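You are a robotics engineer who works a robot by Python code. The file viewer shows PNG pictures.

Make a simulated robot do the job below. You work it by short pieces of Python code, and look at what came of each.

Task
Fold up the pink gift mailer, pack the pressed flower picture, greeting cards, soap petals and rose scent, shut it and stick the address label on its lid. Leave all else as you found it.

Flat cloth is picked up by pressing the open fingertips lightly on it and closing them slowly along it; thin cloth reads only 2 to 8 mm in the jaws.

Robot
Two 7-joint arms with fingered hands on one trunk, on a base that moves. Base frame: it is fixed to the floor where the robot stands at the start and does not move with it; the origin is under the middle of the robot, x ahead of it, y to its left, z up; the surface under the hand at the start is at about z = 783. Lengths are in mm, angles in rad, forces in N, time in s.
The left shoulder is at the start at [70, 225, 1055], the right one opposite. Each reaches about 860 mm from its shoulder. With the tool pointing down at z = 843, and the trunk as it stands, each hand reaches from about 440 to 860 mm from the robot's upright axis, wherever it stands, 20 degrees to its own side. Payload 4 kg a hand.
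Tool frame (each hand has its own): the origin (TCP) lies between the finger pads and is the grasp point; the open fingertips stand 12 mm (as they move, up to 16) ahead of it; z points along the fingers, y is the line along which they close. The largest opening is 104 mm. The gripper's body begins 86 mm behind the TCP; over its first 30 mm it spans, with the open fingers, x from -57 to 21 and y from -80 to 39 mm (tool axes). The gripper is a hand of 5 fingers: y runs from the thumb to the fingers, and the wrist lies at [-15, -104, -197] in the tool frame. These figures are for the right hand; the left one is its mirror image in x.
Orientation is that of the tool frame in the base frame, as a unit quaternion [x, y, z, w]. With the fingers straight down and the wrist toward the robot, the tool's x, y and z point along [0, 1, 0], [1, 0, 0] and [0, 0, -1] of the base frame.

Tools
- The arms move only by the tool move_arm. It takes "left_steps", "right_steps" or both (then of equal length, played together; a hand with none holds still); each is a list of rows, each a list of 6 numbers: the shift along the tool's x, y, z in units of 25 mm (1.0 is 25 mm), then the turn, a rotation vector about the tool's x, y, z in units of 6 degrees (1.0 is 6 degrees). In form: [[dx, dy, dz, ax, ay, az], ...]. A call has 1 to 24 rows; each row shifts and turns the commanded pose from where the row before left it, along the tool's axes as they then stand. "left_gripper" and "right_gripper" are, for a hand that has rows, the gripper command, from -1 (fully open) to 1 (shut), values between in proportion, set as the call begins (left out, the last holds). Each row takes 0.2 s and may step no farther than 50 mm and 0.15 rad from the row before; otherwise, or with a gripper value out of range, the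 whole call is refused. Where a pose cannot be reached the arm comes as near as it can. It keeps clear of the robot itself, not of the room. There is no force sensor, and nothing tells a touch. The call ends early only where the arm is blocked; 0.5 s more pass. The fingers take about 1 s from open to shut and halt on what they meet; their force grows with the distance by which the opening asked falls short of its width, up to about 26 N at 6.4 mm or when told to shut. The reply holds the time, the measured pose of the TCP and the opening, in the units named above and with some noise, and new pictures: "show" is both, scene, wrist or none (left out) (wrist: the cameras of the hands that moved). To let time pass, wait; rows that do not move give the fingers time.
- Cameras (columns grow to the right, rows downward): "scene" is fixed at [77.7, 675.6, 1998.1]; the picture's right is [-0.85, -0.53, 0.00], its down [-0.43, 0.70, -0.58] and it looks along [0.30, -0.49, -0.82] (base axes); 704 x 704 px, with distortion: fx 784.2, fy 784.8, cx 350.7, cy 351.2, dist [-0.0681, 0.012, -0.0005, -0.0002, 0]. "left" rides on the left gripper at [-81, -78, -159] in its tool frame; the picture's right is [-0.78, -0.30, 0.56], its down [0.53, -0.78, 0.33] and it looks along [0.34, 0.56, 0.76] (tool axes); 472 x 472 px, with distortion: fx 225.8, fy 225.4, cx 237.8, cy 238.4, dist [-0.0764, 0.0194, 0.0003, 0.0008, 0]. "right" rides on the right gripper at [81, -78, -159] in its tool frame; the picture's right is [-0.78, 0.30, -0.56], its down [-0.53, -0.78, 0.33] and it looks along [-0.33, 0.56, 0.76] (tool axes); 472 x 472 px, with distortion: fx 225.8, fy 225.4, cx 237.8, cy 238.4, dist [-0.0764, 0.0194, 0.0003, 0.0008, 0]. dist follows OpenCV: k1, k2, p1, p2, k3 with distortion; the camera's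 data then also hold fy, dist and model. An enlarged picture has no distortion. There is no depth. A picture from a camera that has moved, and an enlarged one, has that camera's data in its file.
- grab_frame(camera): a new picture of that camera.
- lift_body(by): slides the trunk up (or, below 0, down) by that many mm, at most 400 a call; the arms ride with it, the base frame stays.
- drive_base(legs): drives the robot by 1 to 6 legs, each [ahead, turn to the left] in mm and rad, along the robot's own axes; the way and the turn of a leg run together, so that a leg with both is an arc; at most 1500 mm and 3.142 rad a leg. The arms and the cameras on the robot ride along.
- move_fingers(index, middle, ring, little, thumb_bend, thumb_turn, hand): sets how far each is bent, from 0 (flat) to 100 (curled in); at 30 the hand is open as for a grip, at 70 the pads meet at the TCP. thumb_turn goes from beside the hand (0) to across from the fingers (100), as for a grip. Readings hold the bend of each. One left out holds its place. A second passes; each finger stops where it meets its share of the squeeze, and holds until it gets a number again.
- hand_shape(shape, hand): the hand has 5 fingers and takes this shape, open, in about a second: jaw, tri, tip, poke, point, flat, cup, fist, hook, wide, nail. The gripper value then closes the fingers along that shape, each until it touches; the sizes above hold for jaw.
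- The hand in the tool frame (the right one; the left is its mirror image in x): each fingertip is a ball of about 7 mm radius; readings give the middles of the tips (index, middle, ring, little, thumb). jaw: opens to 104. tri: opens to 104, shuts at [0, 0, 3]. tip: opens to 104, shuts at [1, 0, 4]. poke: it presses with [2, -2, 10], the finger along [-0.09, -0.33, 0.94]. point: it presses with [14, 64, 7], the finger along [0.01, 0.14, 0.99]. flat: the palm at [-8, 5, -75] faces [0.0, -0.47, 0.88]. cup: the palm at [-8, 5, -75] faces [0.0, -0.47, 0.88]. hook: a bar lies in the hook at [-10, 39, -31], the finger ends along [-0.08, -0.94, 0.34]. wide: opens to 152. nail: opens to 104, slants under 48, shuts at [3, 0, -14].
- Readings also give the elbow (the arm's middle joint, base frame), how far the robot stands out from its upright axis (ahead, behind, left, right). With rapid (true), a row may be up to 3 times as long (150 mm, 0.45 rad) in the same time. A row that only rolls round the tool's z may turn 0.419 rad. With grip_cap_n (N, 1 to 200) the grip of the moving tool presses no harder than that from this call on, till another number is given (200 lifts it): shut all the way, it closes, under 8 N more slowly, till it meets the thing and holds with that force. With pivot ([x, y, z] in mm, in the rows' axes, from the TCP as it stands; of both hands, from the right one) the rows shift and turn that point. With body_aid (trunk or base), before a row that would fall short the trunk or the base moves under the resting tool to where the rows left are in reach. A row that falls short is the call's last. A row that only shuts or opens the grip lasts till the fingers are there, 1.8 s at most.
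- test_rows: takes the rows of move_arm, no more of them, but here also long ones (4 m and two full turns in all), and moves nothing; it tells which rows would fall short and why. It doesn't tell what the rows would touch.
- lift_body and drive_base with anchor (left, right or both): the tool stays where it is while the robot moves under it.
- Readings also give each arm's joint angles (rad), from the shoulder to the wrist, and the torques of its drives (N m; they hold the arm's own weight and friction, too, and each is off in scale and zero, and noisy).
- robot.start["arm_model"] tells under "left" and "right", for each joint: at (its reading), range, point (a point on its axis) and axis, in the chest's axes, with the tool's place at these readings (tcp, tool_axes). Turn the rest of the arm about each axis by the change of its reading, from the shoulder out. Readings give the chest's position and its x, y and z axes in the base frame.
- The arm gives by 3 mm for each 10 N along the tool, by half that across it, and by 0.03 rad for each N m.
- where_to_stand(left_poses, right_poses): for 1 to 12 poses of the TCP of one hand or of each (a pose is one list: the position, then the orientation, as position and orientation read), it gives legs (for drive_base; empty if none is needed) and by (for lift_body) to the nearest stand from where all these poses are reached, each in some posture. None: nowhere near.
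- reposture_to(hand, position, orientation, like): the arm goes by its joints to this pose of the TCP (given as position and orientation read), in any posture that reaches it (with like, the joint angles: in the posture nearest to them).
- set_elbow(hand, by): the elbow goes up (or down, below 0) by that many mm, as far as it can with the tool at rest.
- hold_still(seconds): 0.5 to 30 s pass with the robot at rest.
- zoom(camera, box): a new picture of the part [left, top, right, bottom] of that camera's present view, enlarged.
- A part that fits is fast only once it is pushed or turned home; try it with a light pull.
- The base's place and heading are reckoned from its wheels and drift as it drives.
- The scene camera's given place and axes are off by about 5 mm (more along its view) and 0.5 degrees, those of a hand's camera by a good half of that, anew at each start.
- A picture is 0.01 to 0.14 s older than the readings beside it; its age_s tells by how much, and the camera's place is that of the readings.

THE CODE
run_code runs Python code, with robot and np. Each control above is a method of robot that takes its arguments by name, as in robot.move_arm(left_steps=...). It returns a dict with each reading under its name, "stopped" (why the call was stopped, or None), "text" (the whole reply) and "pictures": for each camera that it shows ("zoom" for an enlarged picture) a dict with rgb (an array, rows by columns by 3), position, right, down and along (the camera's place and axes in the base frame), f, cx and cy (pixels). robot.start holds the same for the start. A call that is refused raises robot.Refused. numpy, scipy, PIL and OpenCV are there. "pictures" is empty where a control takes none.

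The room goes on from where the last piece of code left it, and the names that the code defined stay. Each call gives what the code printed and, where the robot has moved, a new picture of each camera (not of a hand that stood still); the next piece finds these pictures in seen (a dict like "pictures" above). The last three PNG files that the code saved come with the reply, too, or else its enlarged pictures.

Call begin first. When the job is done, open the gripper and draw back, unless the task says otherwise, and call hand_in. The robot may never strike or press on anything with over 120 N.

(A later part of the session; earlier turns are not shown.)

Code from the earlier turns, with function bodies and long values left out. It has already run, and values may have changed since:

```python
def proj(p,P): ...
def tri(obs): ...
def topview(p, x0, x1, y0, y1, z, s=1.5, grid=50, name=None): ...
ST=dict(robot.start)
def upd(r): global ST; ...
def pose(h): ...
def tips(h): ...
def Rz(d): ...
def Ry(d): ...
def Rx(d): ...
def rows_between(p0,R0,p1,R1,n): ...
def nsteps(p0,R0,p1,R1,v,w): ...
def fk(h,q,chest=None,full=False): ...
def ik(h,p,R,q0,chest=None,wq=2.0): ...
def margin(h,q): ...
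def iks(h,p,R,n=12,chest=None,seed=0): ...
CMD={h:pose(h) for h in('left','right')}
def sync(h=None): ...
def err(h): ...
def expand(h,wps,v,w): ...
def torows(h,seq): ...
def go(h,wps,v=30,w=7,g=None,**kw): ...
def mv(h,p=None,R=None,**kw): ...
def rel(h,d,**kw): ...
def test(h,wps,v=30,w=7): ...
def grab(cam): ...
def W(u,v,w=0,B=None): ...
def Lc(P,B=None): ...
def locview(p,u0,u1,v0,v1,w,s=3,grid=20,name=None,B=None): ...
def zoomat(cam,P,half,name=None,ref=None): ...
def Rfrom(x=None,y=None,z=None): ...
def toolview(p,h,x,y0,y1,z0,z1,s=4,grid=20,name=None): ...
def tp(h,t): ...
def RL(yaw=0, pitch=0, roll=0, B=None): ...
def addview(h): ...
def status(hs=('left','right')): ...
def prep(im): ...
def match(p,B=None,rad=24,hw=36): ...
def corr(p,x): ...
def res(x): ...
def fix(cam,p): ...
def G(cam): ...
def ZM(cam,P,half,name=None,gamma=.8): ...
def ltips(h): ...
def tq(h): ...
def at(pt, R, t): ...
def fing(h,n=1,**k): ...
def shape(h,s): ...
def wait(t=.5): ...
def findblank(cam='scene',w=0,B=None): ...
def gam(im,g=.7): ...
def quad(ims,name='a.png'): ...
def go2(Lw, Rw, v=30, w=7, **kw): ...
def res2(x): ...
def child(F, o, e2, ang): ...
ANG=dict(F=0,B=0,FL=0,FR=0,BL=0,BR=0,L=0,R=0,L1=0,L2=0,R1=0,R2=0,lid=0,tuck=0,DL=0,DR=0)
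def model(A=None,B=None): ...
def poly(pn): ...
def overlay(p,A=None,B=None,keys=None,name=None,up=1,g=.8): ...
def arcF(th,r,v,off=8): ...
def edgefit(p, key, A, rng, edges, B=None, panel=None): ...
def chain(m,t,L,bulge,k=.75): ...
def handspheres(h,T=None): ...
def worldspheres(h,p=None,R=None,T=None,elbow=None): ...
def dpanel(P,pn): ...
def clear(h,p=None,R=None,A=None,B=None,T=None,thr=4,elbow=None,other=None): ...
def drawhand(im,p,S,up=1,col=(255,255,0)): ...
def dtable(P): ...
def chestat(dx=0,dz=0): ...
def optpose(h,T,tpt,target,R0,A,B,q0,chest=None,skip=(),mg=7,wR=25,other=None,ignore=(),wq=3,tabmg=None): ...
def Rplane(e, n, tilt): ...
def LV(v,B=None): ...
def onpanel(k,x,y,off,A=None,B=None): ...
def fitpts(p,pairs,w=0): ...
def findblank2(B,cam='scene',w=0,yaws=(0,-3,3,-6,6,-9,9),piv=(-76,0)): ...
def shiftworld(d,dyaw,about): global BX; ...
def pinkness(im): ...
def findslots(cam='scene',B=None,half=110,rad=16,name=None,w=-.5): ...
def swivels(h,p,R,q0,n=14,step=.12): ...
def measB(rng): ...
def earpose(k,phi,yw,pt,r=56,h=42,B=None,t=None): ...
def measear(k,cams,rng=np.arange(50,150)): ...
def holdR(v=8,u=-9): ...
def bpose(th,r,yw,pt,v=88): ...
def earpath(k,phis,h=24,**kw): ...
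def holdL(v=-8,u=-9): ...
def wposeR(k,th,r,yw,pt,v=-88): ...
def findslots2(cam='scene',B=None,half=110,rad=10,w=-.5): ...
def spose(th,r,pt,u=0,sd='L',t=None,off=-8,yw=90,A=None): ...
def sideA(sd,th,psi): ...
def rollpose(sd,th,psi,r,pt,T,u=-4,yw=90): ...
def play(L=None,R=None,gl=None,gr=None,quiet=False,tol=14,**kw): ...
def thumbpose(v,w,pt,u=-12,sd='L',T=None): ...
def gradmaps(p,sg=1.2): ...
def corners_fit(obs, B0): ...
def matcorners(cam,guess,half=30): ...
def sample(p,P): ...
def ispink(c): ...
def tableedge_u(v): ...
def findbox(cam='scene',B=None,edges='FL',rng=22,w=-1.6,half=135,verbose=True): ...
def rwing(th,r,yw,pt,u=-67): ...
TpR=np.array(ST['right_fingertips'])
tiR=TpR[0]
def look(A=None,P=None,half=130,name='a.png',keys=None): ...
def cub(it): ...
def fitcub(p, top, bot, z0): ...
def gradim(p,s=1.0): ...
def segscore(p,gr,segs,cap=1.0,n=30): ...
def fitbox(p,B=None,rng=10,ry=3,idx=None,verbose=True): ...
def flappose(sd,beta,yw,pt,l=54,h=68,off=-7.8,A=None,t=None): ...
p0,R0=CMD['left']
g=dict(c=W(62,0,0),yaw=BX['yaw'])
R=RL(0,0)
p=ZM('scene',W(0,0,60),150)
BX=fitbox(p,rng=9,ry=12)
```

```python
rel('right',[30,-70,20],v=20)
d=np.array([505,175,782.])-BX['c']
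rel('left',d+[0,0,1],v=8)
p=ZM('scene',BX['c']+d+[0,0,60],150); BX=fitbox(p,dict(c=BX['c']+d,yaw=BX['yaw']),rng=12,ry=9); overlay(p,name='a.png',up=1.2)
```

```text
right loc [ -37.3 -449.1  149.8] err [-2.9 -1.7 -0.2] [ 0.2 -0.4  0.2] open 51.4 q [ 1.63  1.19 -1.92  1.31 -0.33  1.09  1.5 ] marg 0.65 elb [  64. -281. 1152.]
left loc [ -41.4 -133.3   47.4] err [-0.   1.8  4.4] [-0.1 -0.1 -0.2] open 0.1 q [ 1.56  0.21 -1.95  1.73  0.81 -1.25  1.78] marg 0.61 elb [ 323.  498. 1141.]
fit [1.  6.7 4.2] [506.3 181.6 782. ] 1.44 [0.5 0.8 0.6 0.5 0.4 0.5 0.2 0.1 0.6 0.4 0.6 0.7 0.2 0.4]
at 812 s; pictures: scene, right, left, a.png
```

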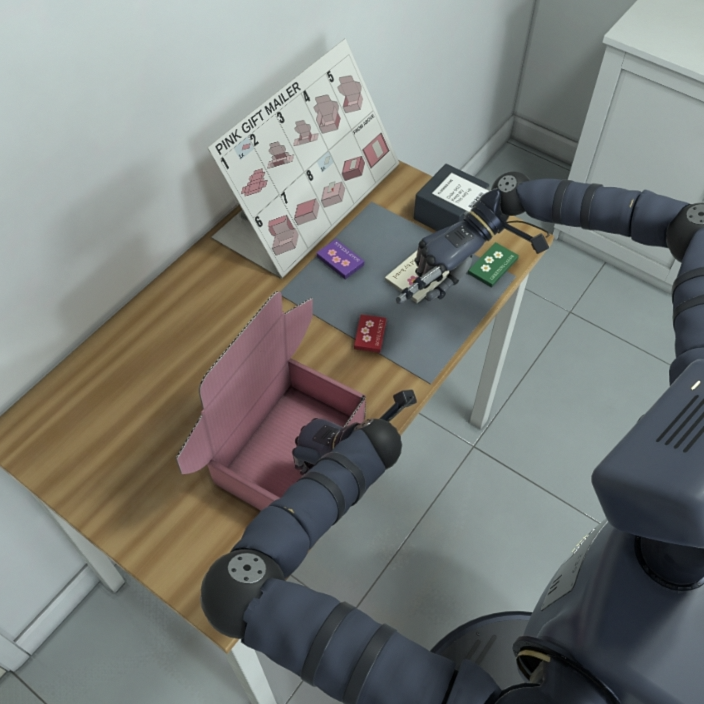

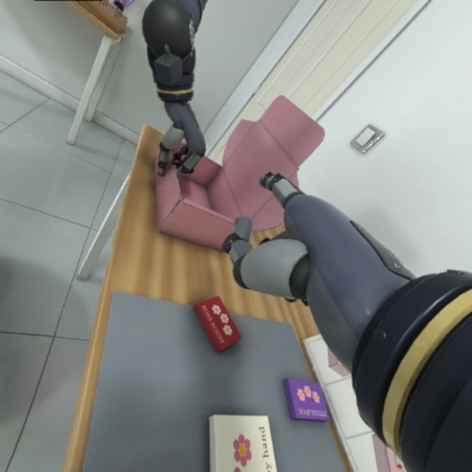

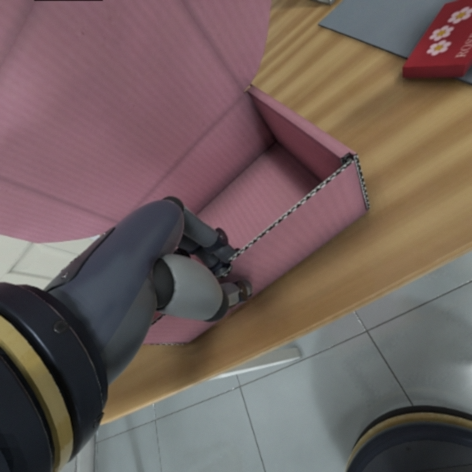

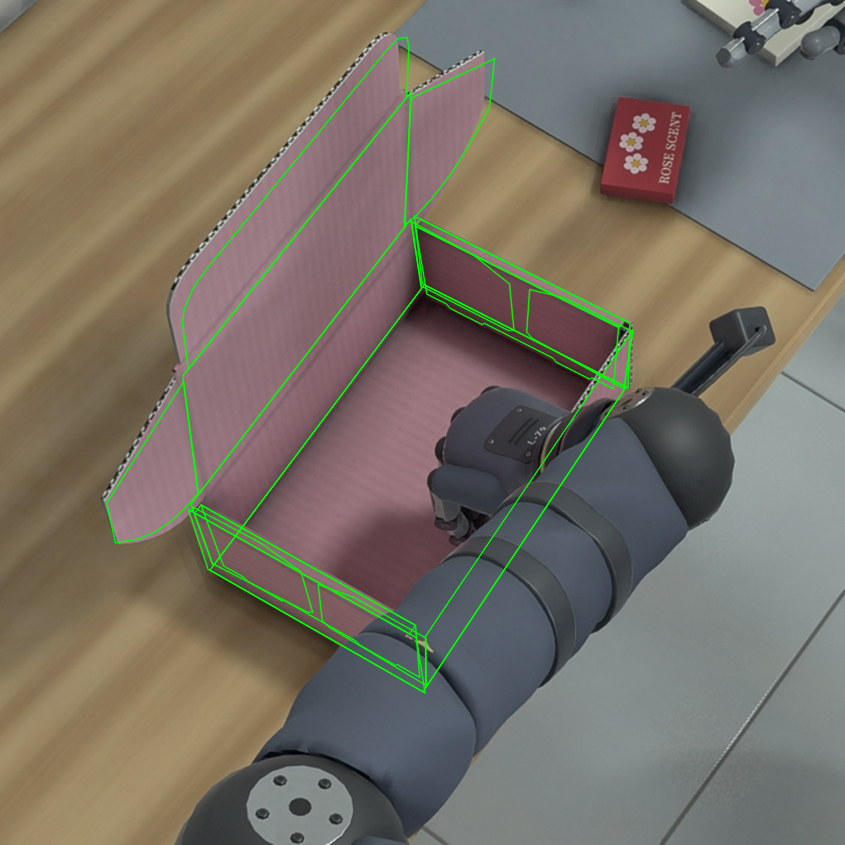

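```python
p0,R0=CMD['left']; c=BX['c']; a=-6.
go('left',[(c+Rz(a)@(p0-c)+[0,0,-1],Rz(a)@R0)],v=5,w=2,quiet=True)
play(L=[CMD['left']]*6,gl=.2,quiet=True)
rel('left',[0,0,90],v=14)
p=ZM('scene',W(0,0,60),150); BX=fitbox(p,dict(c=BX['c'],yaw=BX['yaw']+a),rng=9,ry=6)
print(ST['robot x, y, heading'],ST['stands out'])
print(Lc(pose('left')[0]), Lc(pose('right')[0]))
r=upd(robot.drive_base(legs=[[80,0]],anchor='left')) if False else None
overlay(p,name='a.png',up=1.2)
```

```text
left loc [-78.1  13.  136.2] err [-1.3  3.6  4.2] [-0.1 -0.1  0.1] open 40.4 q [ 1.71  0.3  -1.84  1.84  0.97 -1.26  1.6 ] marg 0.67 elb [ 320.  524. 1192.]
fit [-2.1  3.3  1.3] [504.5 185.1 782. ] -3.27 [0.5 0.7 0.3 0.4 0.4 0.4 0.1 0.1 0.6 0.5 0.2 0.6 0.5 0.3]
[-99.1, 260.9, -0.088] [603.0, 270.0, 368.0, 590.0]
[-76.93    3.213 136.2  ] [ -68.366 -318.922  151.2  ]
at 817 s; pictures: scene, left, a.png
```

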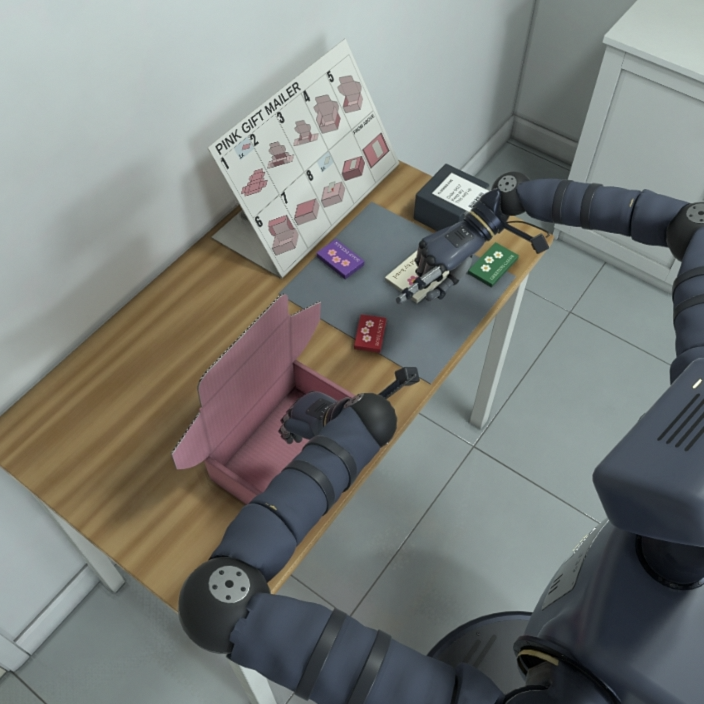

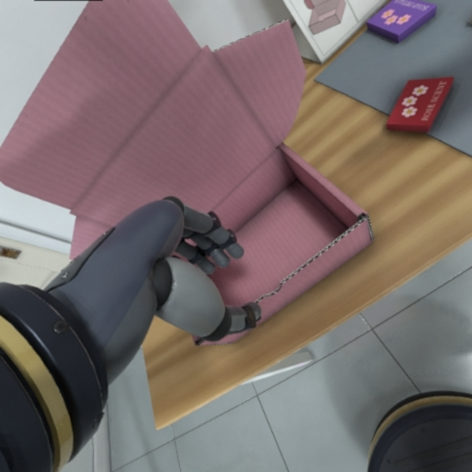

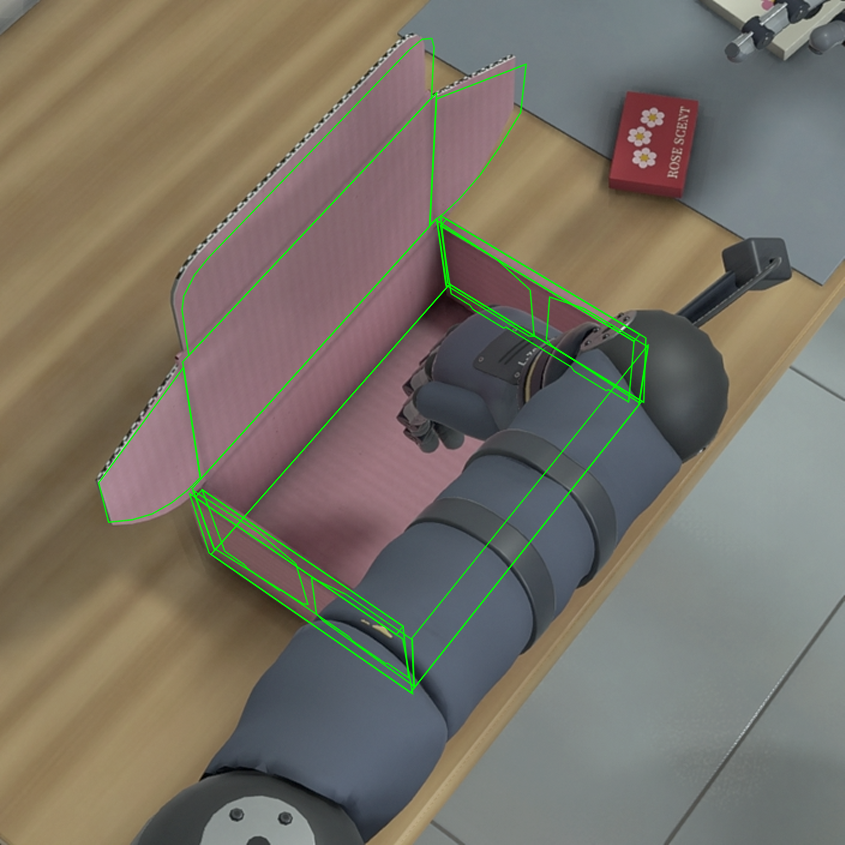

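```python
ANG['lid']=6; ANG['DR']=7
pl0=G('left'); b0=fitbox(pl0,rng=6,ry=1.5,idx=[0,1,2,6,8,9,10])
r=upd(robot.drive_base(legs=[[75,0]],anchor='left')); print(r['stopped'],ST['robot x, y, heading'])
sync('left'); sync('right'); status()
pl=G('left'); b1=fitbox(pl,rng=6,ry=1.5,idx=[0,1,2,6,8,9,10])
overlay(pl,name='a.png',up=2); overlay(G('right'),name='b.png',up=2)
```

```text
fit [2.2 1.4 0.5] [506.8 186.3 782. ] -2.78 [0.6 0.8 0.6 0.7 0.6 0.7 0.6]
None [-25.0, 255.6, -0.091]
left loc [-79.4   1.5 136.8] err [0. 0. 0.] [0. 0. 0.] open 40.4 q [ 1.73  0.3  -1.84  2.08  0.94 -1.41  1.8 ] marg 0.43 elb [ 389.  519. 1197.]
right loc [   4.2 -321.5  150.8] err [0. 0. 0.] [0. 0. 0.] open 51.4 q [ 1.64  1.19 -1.94  1.31 -0.32  1.09  1.49] marg 0.63 elb [ 138. -291. 1152.]
fit [-0.8  0.2  0.5] [503.7 185.3 782. ] -2.77 [0.6 0.8 0.6 0.7 0.6 0.7 0.6]
at 820 s; pictures: scene, right, a.png, b.png
```

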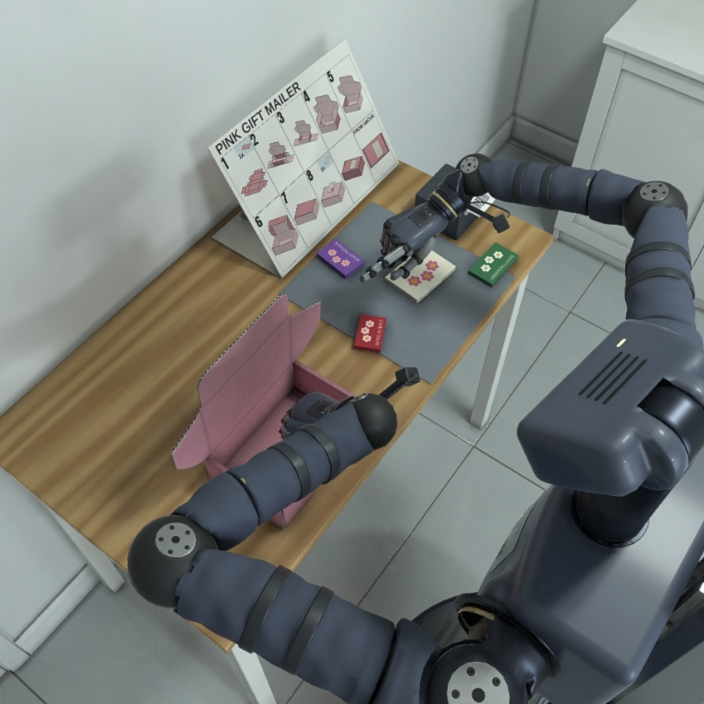

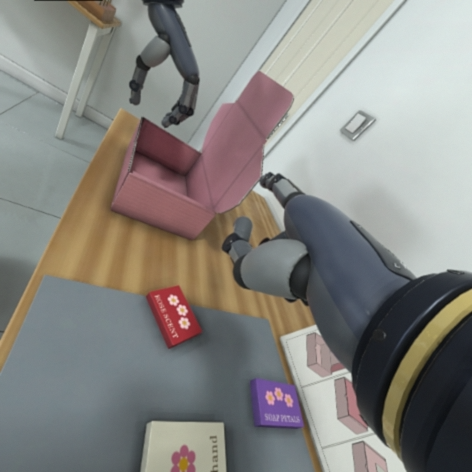

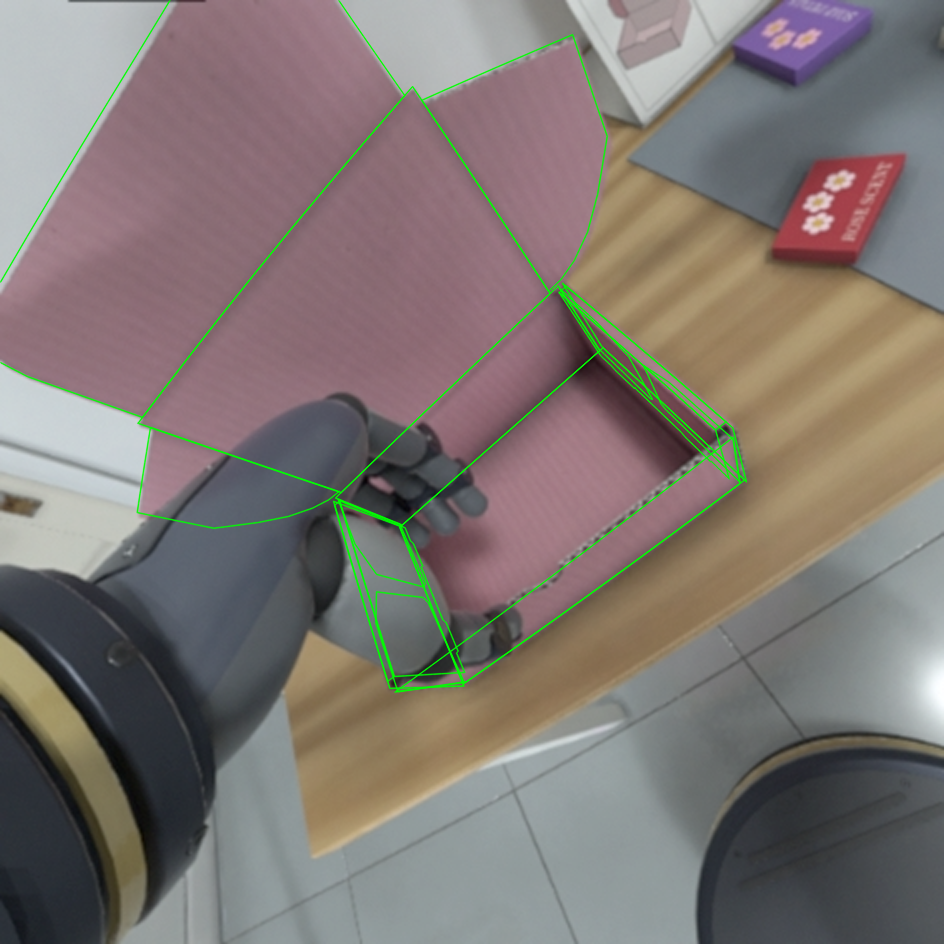

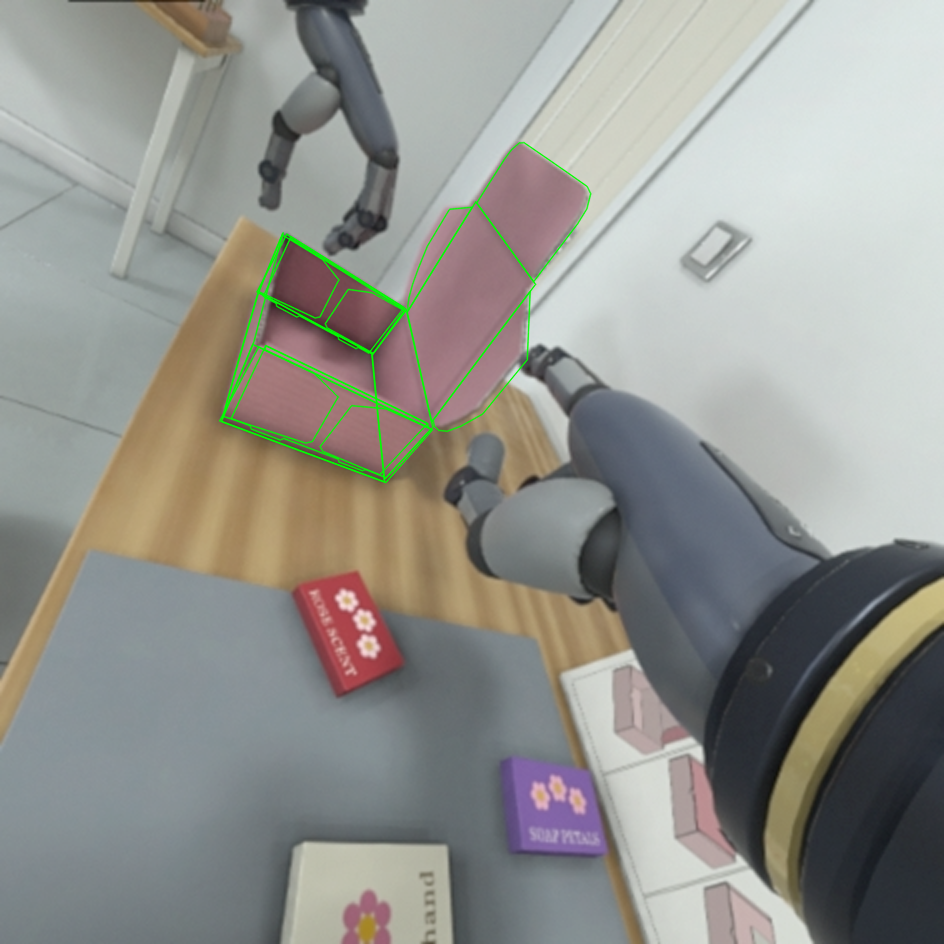

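```python
BX=dict(c=(BX['c']+b1['c'])/2,yaw=-3.0); ANG['F']=89
fing('left',index=40,middle=40,ring=42,little=35,thumb_bend=52); TH=np.array(ST['left_fingertips']); print(TH)
ph,Rh=W(0,-28,12),RL(0,-1)
qL,e=ik('left',ph,Rh,np.array(ST['left_joint angles'])); JL=fk('left',qL,None,True)[2]; print(qL.round(2),e)
oth=worldspheres('left',ph,Rh,TH,JL[3])
#    beta, lid, yaw, pitch
FQ=[(-8,3,88,24),(7,6,88,24),(25,17,86,25),(45,19,84,26),(65,15,80,28),(85,9,75,30),(100,4,70,30),(115,0,64,30),(130,-4,58,30)]
def fq(sd,f,l=57,h=68): return flappose(sd,f[0],f[2],f[3],l=l,h=h,A={'lid':f[1]})
q=np.array(ST['right_joint angles'])
for f in FQ:
    p,R=fq('R',f); q,e=ik('right',p,R,q); A={'DR':max(f[0],7),'lid':max(f[1],6) if f[0]<10 else f[1]}
    J=fk('right',q,None,True)[2]
    print(f[0],Lc(p+R@tiR).round(0),q.round(2),round(e,1),margin('right',q).min().round(2),clear('right',p,R,A,T=TpR,other=oth,thr=15,elbow=J[3]),'|',{k:v for k,v in clear('left',ph,Rh,A,T=TH,thr=14).items() if 'base' not in k and 'table' not in k})
```

```text
[[ -6.   46.3   4.6]
 [ 10.5  43.3   4.5]
 [ 27.1  43.    0.1]
 [ 40.9  43.  -13.4]
 [  0.  -31.1   3.2]]
[ 1.48  0.12 -1.96  1.6   0.79 -1.24  1.8 ] 0.012871732403497444
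-8 [  92. -164.  146.] [ 1.36  0.44 -1.85  0.24 -0.23  1.62  1.22] 0.6 0.21 {} | {'middle1-B': 8.5, 'middle2-B': 9.0, 'middleT-B': 13.0}
7 [  74. -166.  146.] [ 1.4   0.61 -1.86  0.57 -0.25  1.47  1.25] 0.0 0.54 {'indexT-DR': -0.0, 'index2-DR': 2.1} | {'middle1-B': 8.5, 'middle2-B': 9.0, 'middleT-B': 13.0}
25 [  44. -163.  139.] [ 1.41  0.79 -1.87  0.9  -0.25  1.28  1.27] 0.0 0.7 {'indexT-DR': -0.0, 'index2-DR': 7.0} | {'middle1-B': 8.5, 'middle2-B': 9.0, 'middleT-B': 13.0}
45 [  25. -154.  132.] [ 1.4   0.88 -1.87  1.09 -0.25  1.16  1.28] 0.0 0.7 {'indexT-DR': -0.0, 'index2-DR': 10.9} | {'middle1-B': 8.5, 'middle2-B': 9.0, 'middleT-B': 13.0}
65 [  16. -139.  133.] [ 1.38  0.95 -1.86  1.25 -0.22  1.01  1.29] 0.0 0.71 {'indexT-DR': -0.0, 'index2-DR': 13.3} | {'middle1-B': 8.5, 'middle2-B': 9.0, 'middleT-B': 13.0}
85 [  14. -121.  138.] [ 1.36  1.01 -1.84  1.4  -0.18  0.84  1.3 ] 0.0 0.72 {'indexT-DR': -0.0, 'index2-DR': 14.8} | {'middle1-B': 8.5, 'middle2-B': 9.0, 'middleT-B': 13.0}
100 [  18. -106.  143.] [ 1.37  1.04 -1.85  1.52 -0.18  0.68  1.34] 0.0 0.72 {'indexT-DR': 0.0} | {'middle1-B': 8.5, 'middle2-B': 9.0, 'middleT-B': 13.0}
115 [ 25. -91. 147.] [ 1.38  1.07 -1.85  1.64 -0.17  0.49  1.38] 0.0 0.71 {'indexT-DR': -0.0} | {'middle1-B': 8.5, 'middle2-B': 9.0, 'middleT-B': 13.0}
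130 [ 37. -78. 150.] [ 1.38  1.07 -1.86  1.74 -0.15  0.3   1.41] 0.0 0.71 {'indexT-DR': -0.0} | {'middle1-B': 8.5, 'middle2-B': 9.0, 'middleT-B': 13.0}
at 821 s; pictures: scene, left
```

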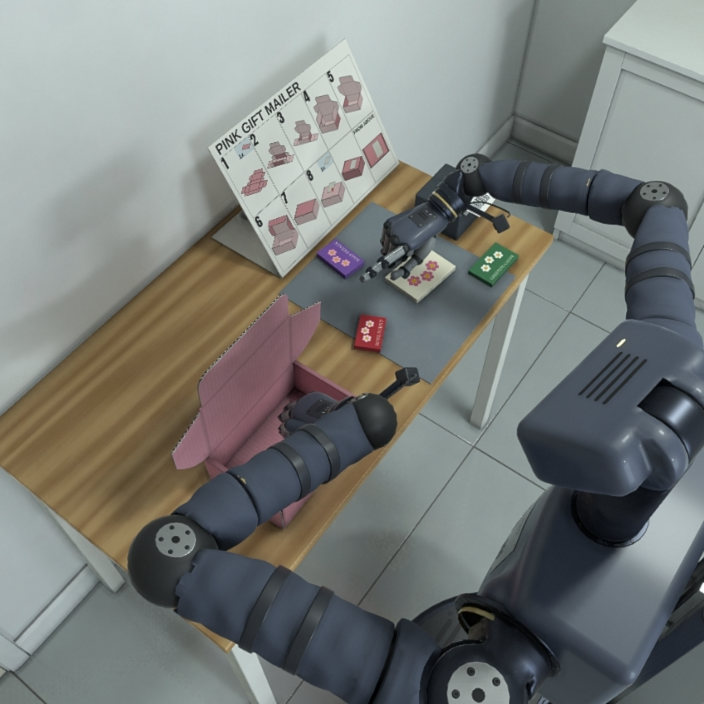

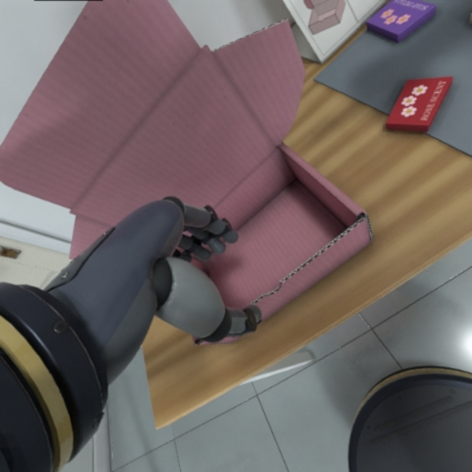

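```python
FQ=[(-6,4,78,18),(7,6,78,18),(25,17,78,20),(45,19,78,24),(65,15,76,28),(85,9,73,30),(100,4,69,30),(115,0,64,30),(130,-4,58,30)]
Rh=RL(0,-1)
go('left',[(W(-20,-28,120),Rh),(W(1,-28,70),Rh),(W(2,-28,22),Rh)],v=14,quiet=True)
go('left',[(W(2,-28,-1),Rh)],v=5,tol=22); print(ltips('left').round(1)[[0,1,2,4]])
fpath=[fq('R',f) for f in FQ]; dR=Rz(BX['yaw'])@np.array([3.5,0,0])
p,R=fpath[0]
go('right',[(p+dR+Rz(BX['yaw'])@np.array([-8,-40,0]),R)],v=18,w=5,quiet=True)
go('right',[(p+dR,R)],v=8,w=5); print(ltips('right')[0].round(1))
go('right',[(p+dR,R) for p,R in fpath[1:4]],v=6,w=3); print(ltips('right')[0].round(1))
_=look({**ANG,'DR':45,'lid':19},P=W(50,-70,130),keys=['lid','DR','tuck','R','base'])
```

```text
left loc [  3.6 -27.2  12.1] err [ 1.6  0.8 13.1] [-0.2 -1.2  0.4] open 63.2 q [ 1.48  0.13 -1.95  1.6   0.78 -1.25  1.8 ] marg 0.53 elb [ 392.  462. 1106.]
[[ 48.1 -33.6   8.7]
 [ 48.5 -15.7   9. ]
 [ 47.   -0.1  11.3]
 [-29.4 -27.4  10.2]]
right loc [  84.3 -248.9   92.3] err [-1.7 -0.7 -0.1] [ 0.1 -0.2 -0. ] open 51.4 q [ 1.5   0.76 -1.9   0.89 -0.34  1.17  1.45] marg 0.67 elb [ 255. -212. 1122.]
[  90.2 -165.   145.6]
right loc [  23.8 -232.7   71.6] err [ 0.9 -0.6  1.7] [ 0.   0.1 -0.6] open 54.8 q [ 1.42  0.96 -1.86  1.22 -0.29  1.    1.37] marg 0.7 elb [ 207. -251. 1116.]
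[  30.1 -152.4  138.7]
at 832 s; pictures: scene, right, left, a.png
```

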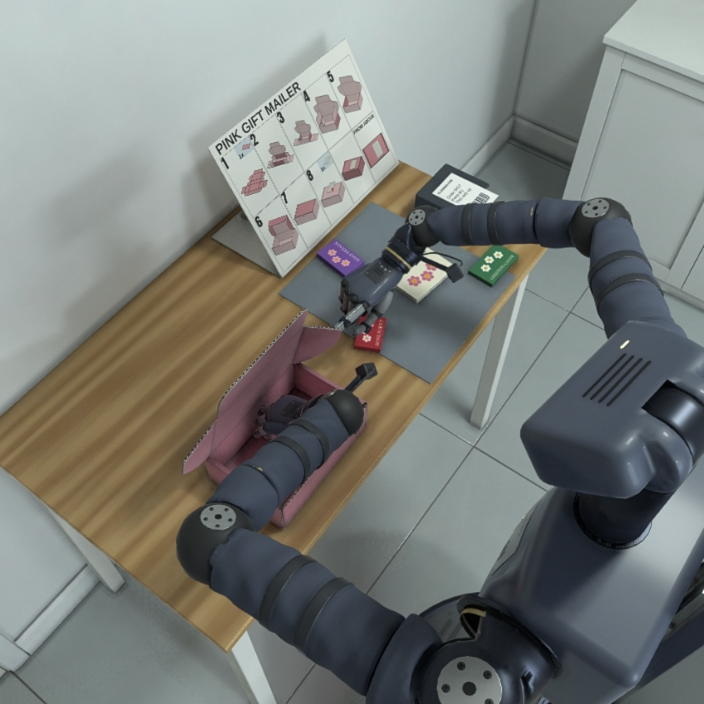

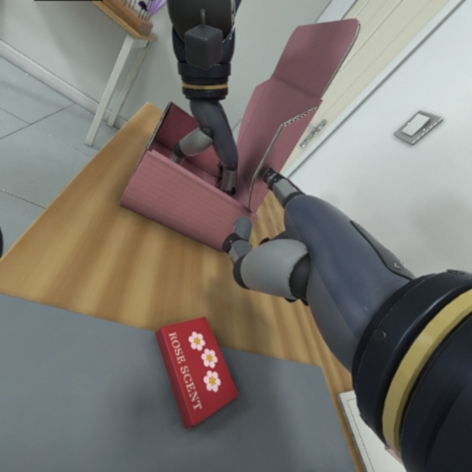

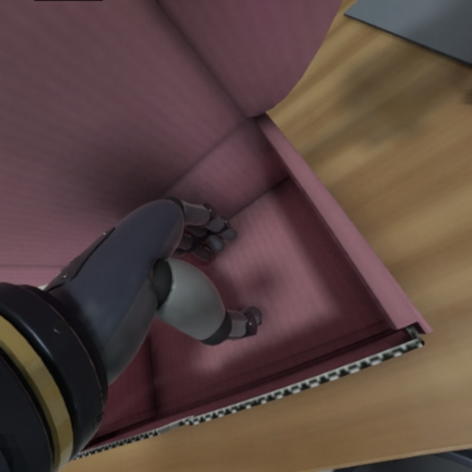

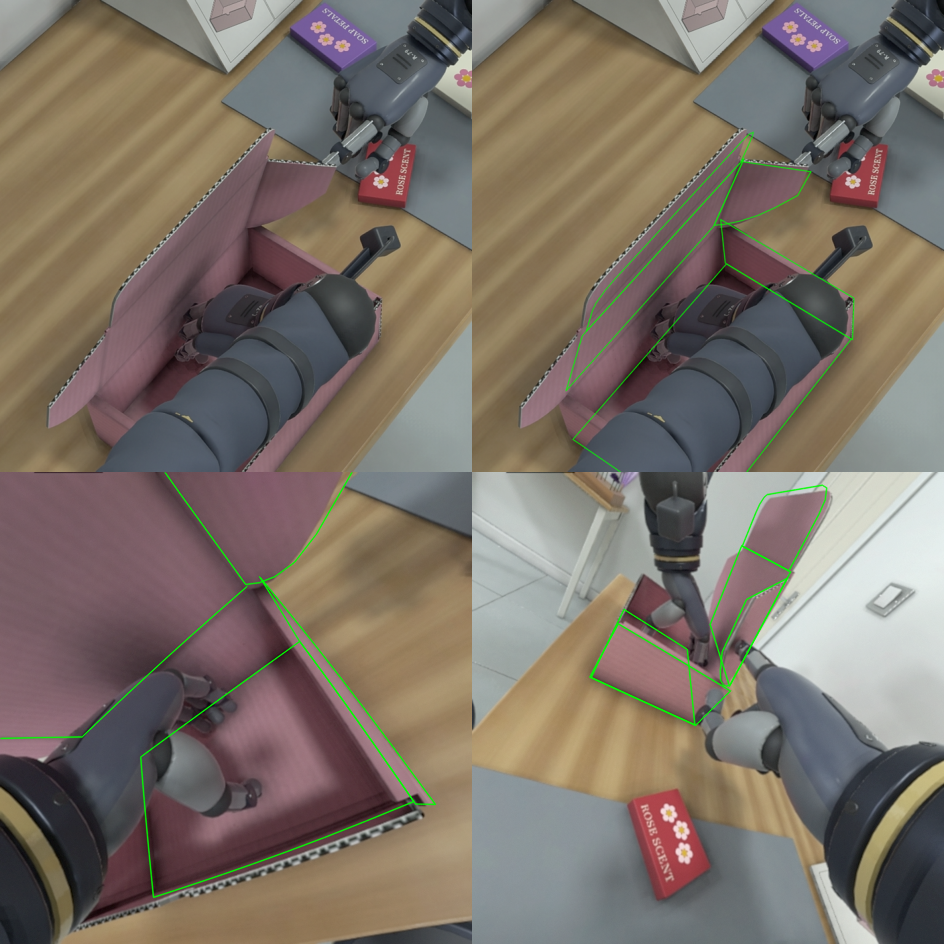

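```python
go('right',fpath[4:7],v=6,w=3); print(ltips('right')[0].round(1))
s,l,r=look({**ANG,'DR':97,'lid':6},P=W(50,-70,130),keys=['lid','DR','tuck','R','base'])
def measlid(p,sd=None,b0=90,l0=5):
    la=edgefit(p,'lid',ANG,np.arange(l0-20,l0+20,1.),[4,5,6],panel='tuck'); out=[la[:2]]
    if sd: out.append(edgefit(p,'D'+sd,{**ANG,'lid':la[0][0]},np.arange(b0-35,b0+35,1.),[2,3,4,5,6])[:2])
    return out
print(measlid(s,'R',97))
```

```text
right loc [   0.3 -177.4   73.2] err [-2.8 -1.5  0.1] [ 0.2 -0.5 -0.1] open 45.9 q [ 1.33  1.06 -1.8   1.54 -0.2   0.65  1.35] marg 0.76 elb [ 172. -268. 1106.]
[  14.1 -109.5  134.6]
[[(3.0, 1.15), (12.0, 0.34)], [(99.0, 0.56), (104.0, 0.51)]]
at 836 s; pictures: scene, right, a.png
```

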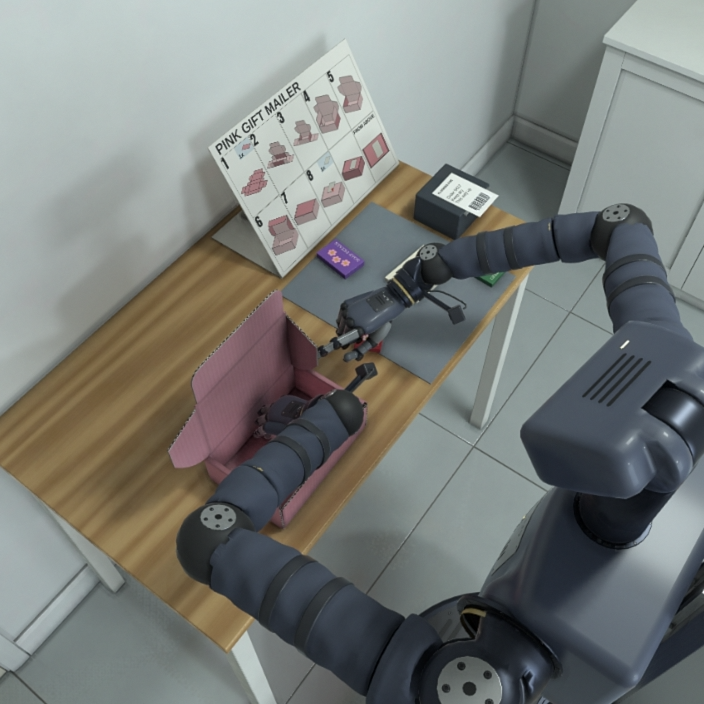

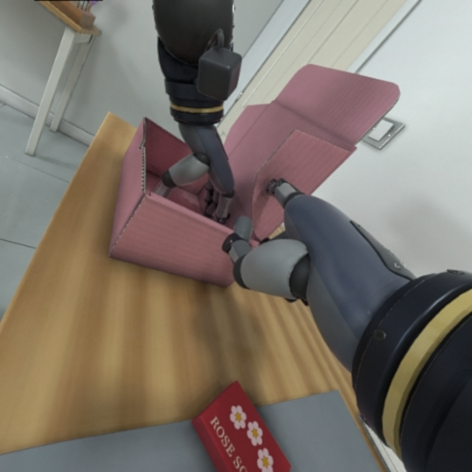

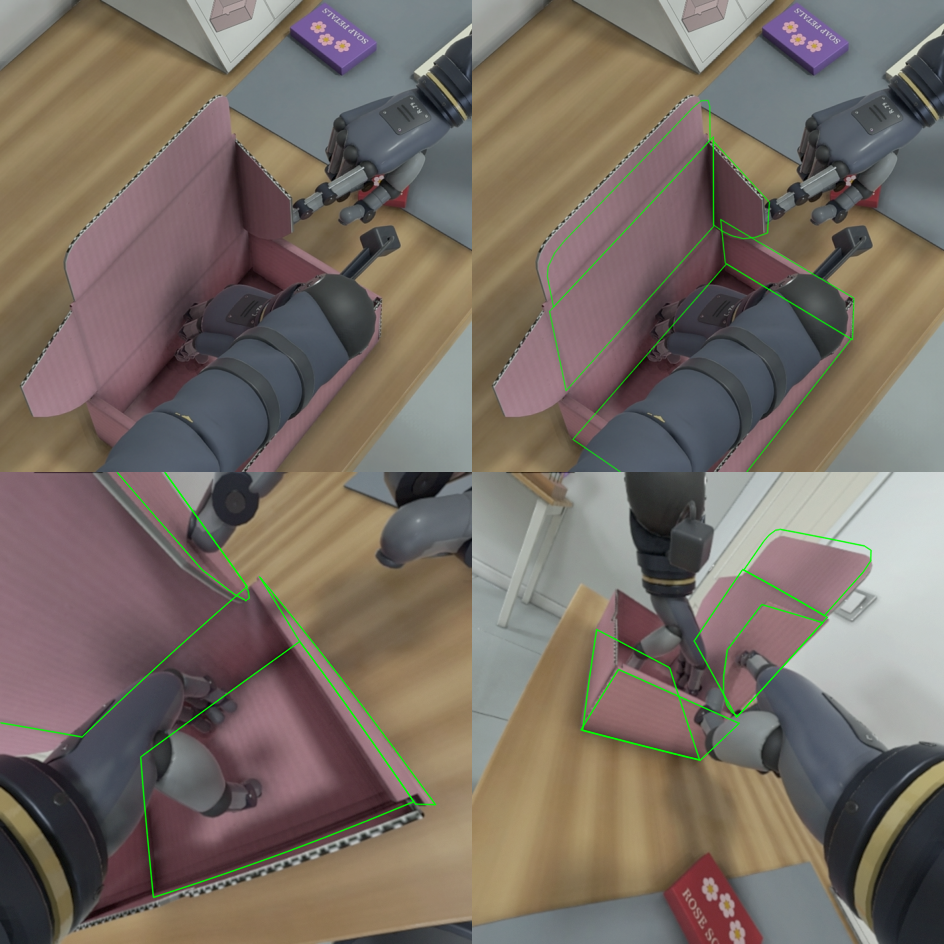

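```python
up=np.array([0,0,6.])
seq=[fq('R',f,l=52) for f in [(112,1,65,30),(125,-3,60,30),(138,-6,55,30)]]
go('right',[(p+dR+up,R) for p,R in seq],v=5,w=3); print(ltips('right')[0].round(1))
s,l,r=look({**ANG,'DR':135,'lid':-5},P=W(50,-70,130),keys=['lid','DR','tuck','R','base'])
print(measlid(s,'R',130,-3))
```

```text
right loc [  17.3 -139.7   85.9] err [-1.8 -0.7 -0.5] [ 0.  -0.   0.2] open 52.1 q [ 1.37  1.05 -1.83  1.74 -0.2   0.24  1.48] marg 0.73 elb [ 174. -269. 1114.]
[ 55.9 -79.7 155. ]
[[(-13.0, 0.91), (5.0, 0.28)], [(133.0, 1.22), (130.0, 1.21)]]
at 838 s; pictures: scene, right, a.png
```

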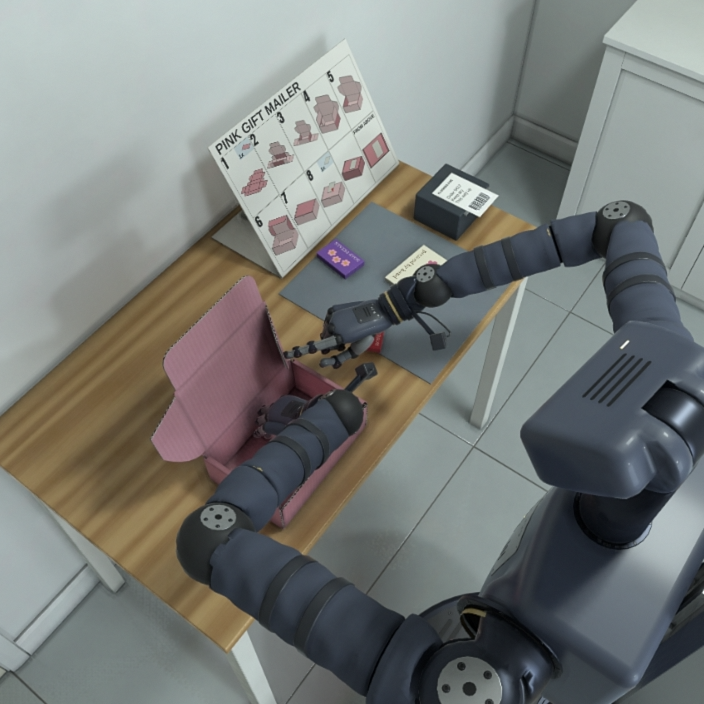

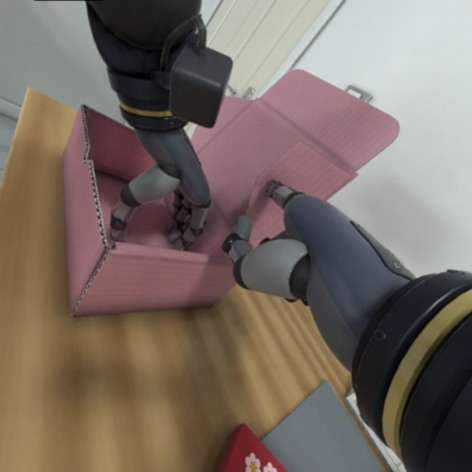

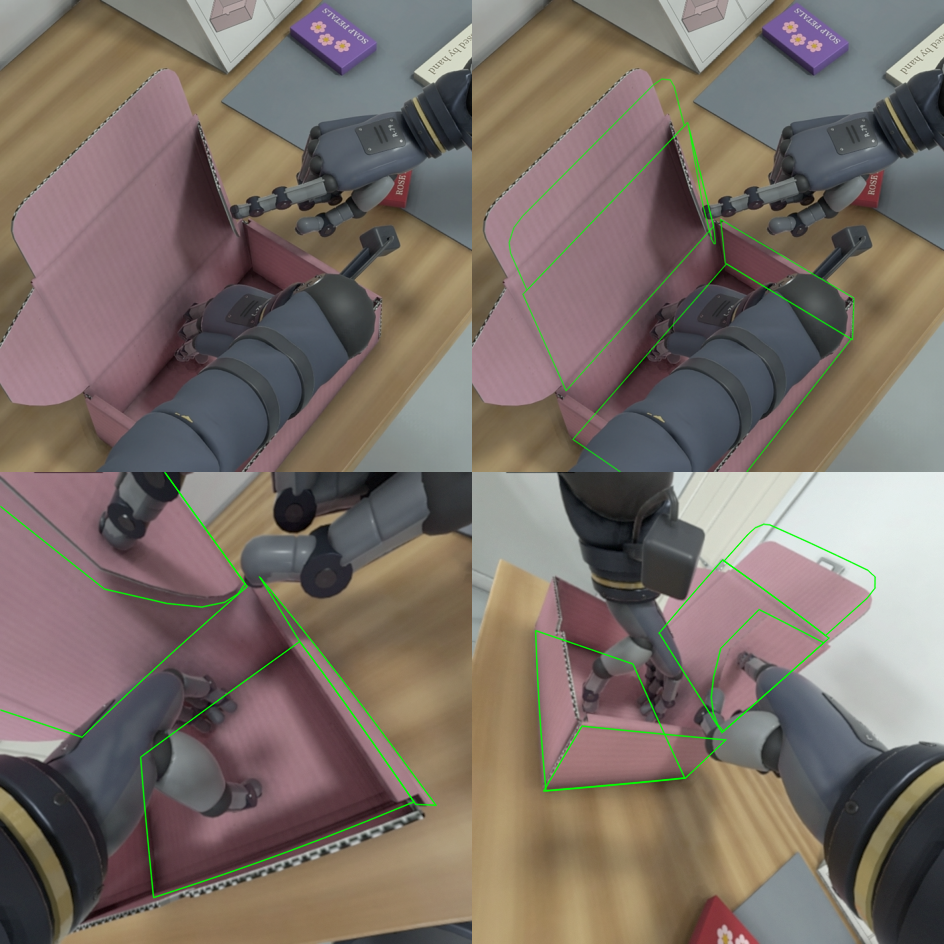

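```python
p,R=fq('R',(135,-10,55,30),l=52); 
go('right',[(CMD['right'][0]+Rz(BX['yaw'])@np.array([0,5,0]),None)],v=3,quiet=True)
s=ZM('scene',W(50,-70,130),130); print('max',measlid(s,'R',130,-10))
back=[fq('R',f,l=52) for f in [(115,-3,62,30),(95,0,70,30),(70,0,76,28)]]
go('right',[(p+dR+up,R) for p,R in back],v=8,w=4,quiet=True)
go('right',[(W(-10,-260,110),RL(76,28))],v=12,w=4)
s,l,r=look({**ANG,'DR':88,'lid':-4},P=W(50,-70,130),keys=['lid','DR','tuck','R','base','R1','F'])
print(measlid(s,'R',88,-3),ST['time'])
```

```text
max [[(-16.0, 1.15), (5.0, 0.25)], [(131.0, 1.13), (134.0, 1.08)]]
right loc [ -10.7 -261.5  112.7] err [-0.8 -1.5  2.7] [-0.2 -0.4 -0.4] open 53.0 q [ 1.44  1.14 -1.81  1.38 -0.29  1.01  1.39] marg 0.75 elb [ 152. -284. 1128.]
[[(-8.0, 0.99), (5.0, 0.31)], [(97.0, 0.81), (94.0, 0.61)]] 843.4
at 843 s; pictures: scene, right, a.png
```

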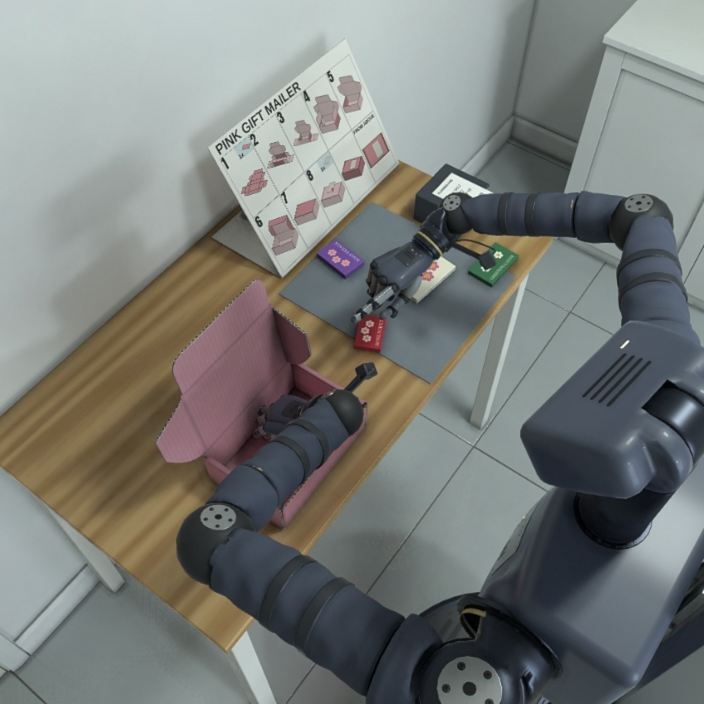

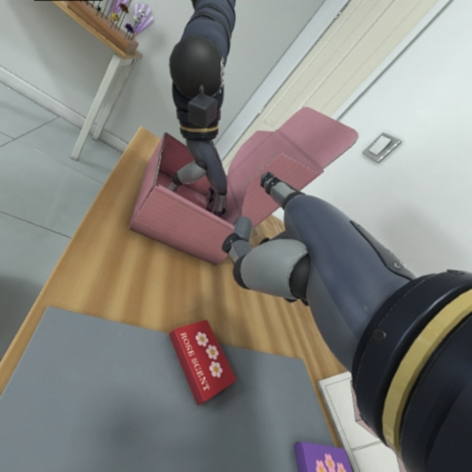

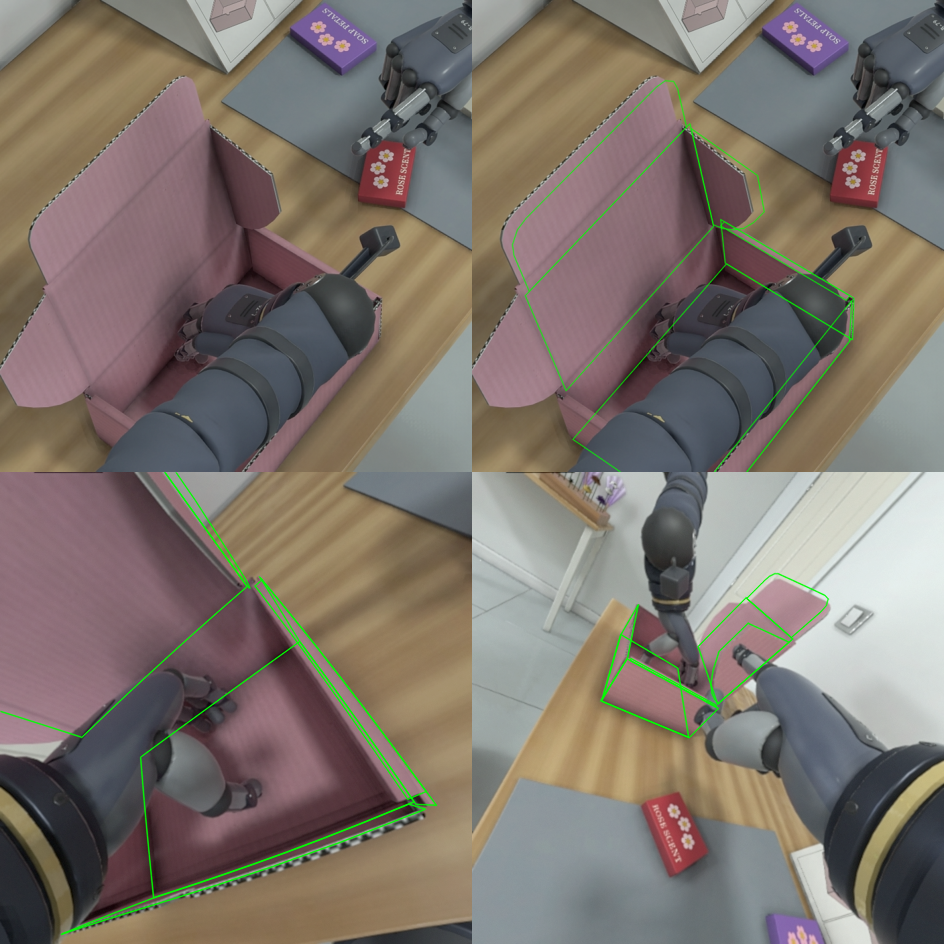

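```python
ANG.update(DR=95,lid=-7)
p0,R0=CMD['left']
go('left',[(p0+[0,0,20],R0)],v=5,quiet=True,tol=22)
go('left',[(W(-15,-20,70),RL(0,0)),(W(-30,0,125),RL(0,5)),(W(-50,120,135),RL(-25,25)),(W(-30,270,120),RL(-72,28))],v=16,w=5)
shape('left','point'); fing('left',index=0); TpL=np.array(ST['left_fingertips']); print(TpL)
p=ZM('scene',W(0,0,60),150); BX=fitbox(p,rng=6,ry=3); print(measlid(p,'R',90,-5),ST['time']); overlay(p,name='a.png',up=1.4)
```

```text
left loc [-29.7 269.7 119.7] err [ 0.3 -0.3 -0.3] [-0.  -0.2  0.3] open 63.8 q [ 1.8   1.26 -2.23  1.75 -0.15  0.67  1.38] marg 0.33 elb [ 208.  772. 1163.]
[[-10.1  81.1  -9.9]
 [ 10.1  -6.7 -57.5]
 [ 25.2  -9.6 -63.3]
 [ 37.3 -10.  -67.3]
 [-19.8  30.7 -25.9]]
fit [ 2.5 -0.2 -0.3] [506.6 184.9 782. ] -3.32 [0.5 0.8 0.6 0.7 0.3 0.7 0.6 0.6 0.5 0.4 0.5 0.6 0.6 0.3]
[[(-7.0, 0.76), (6.0, 0.29)], [(97.0, 0.89), (94.0, 0.83)]] 854.4
at 854 s; pictures: scene, left, a.png
```

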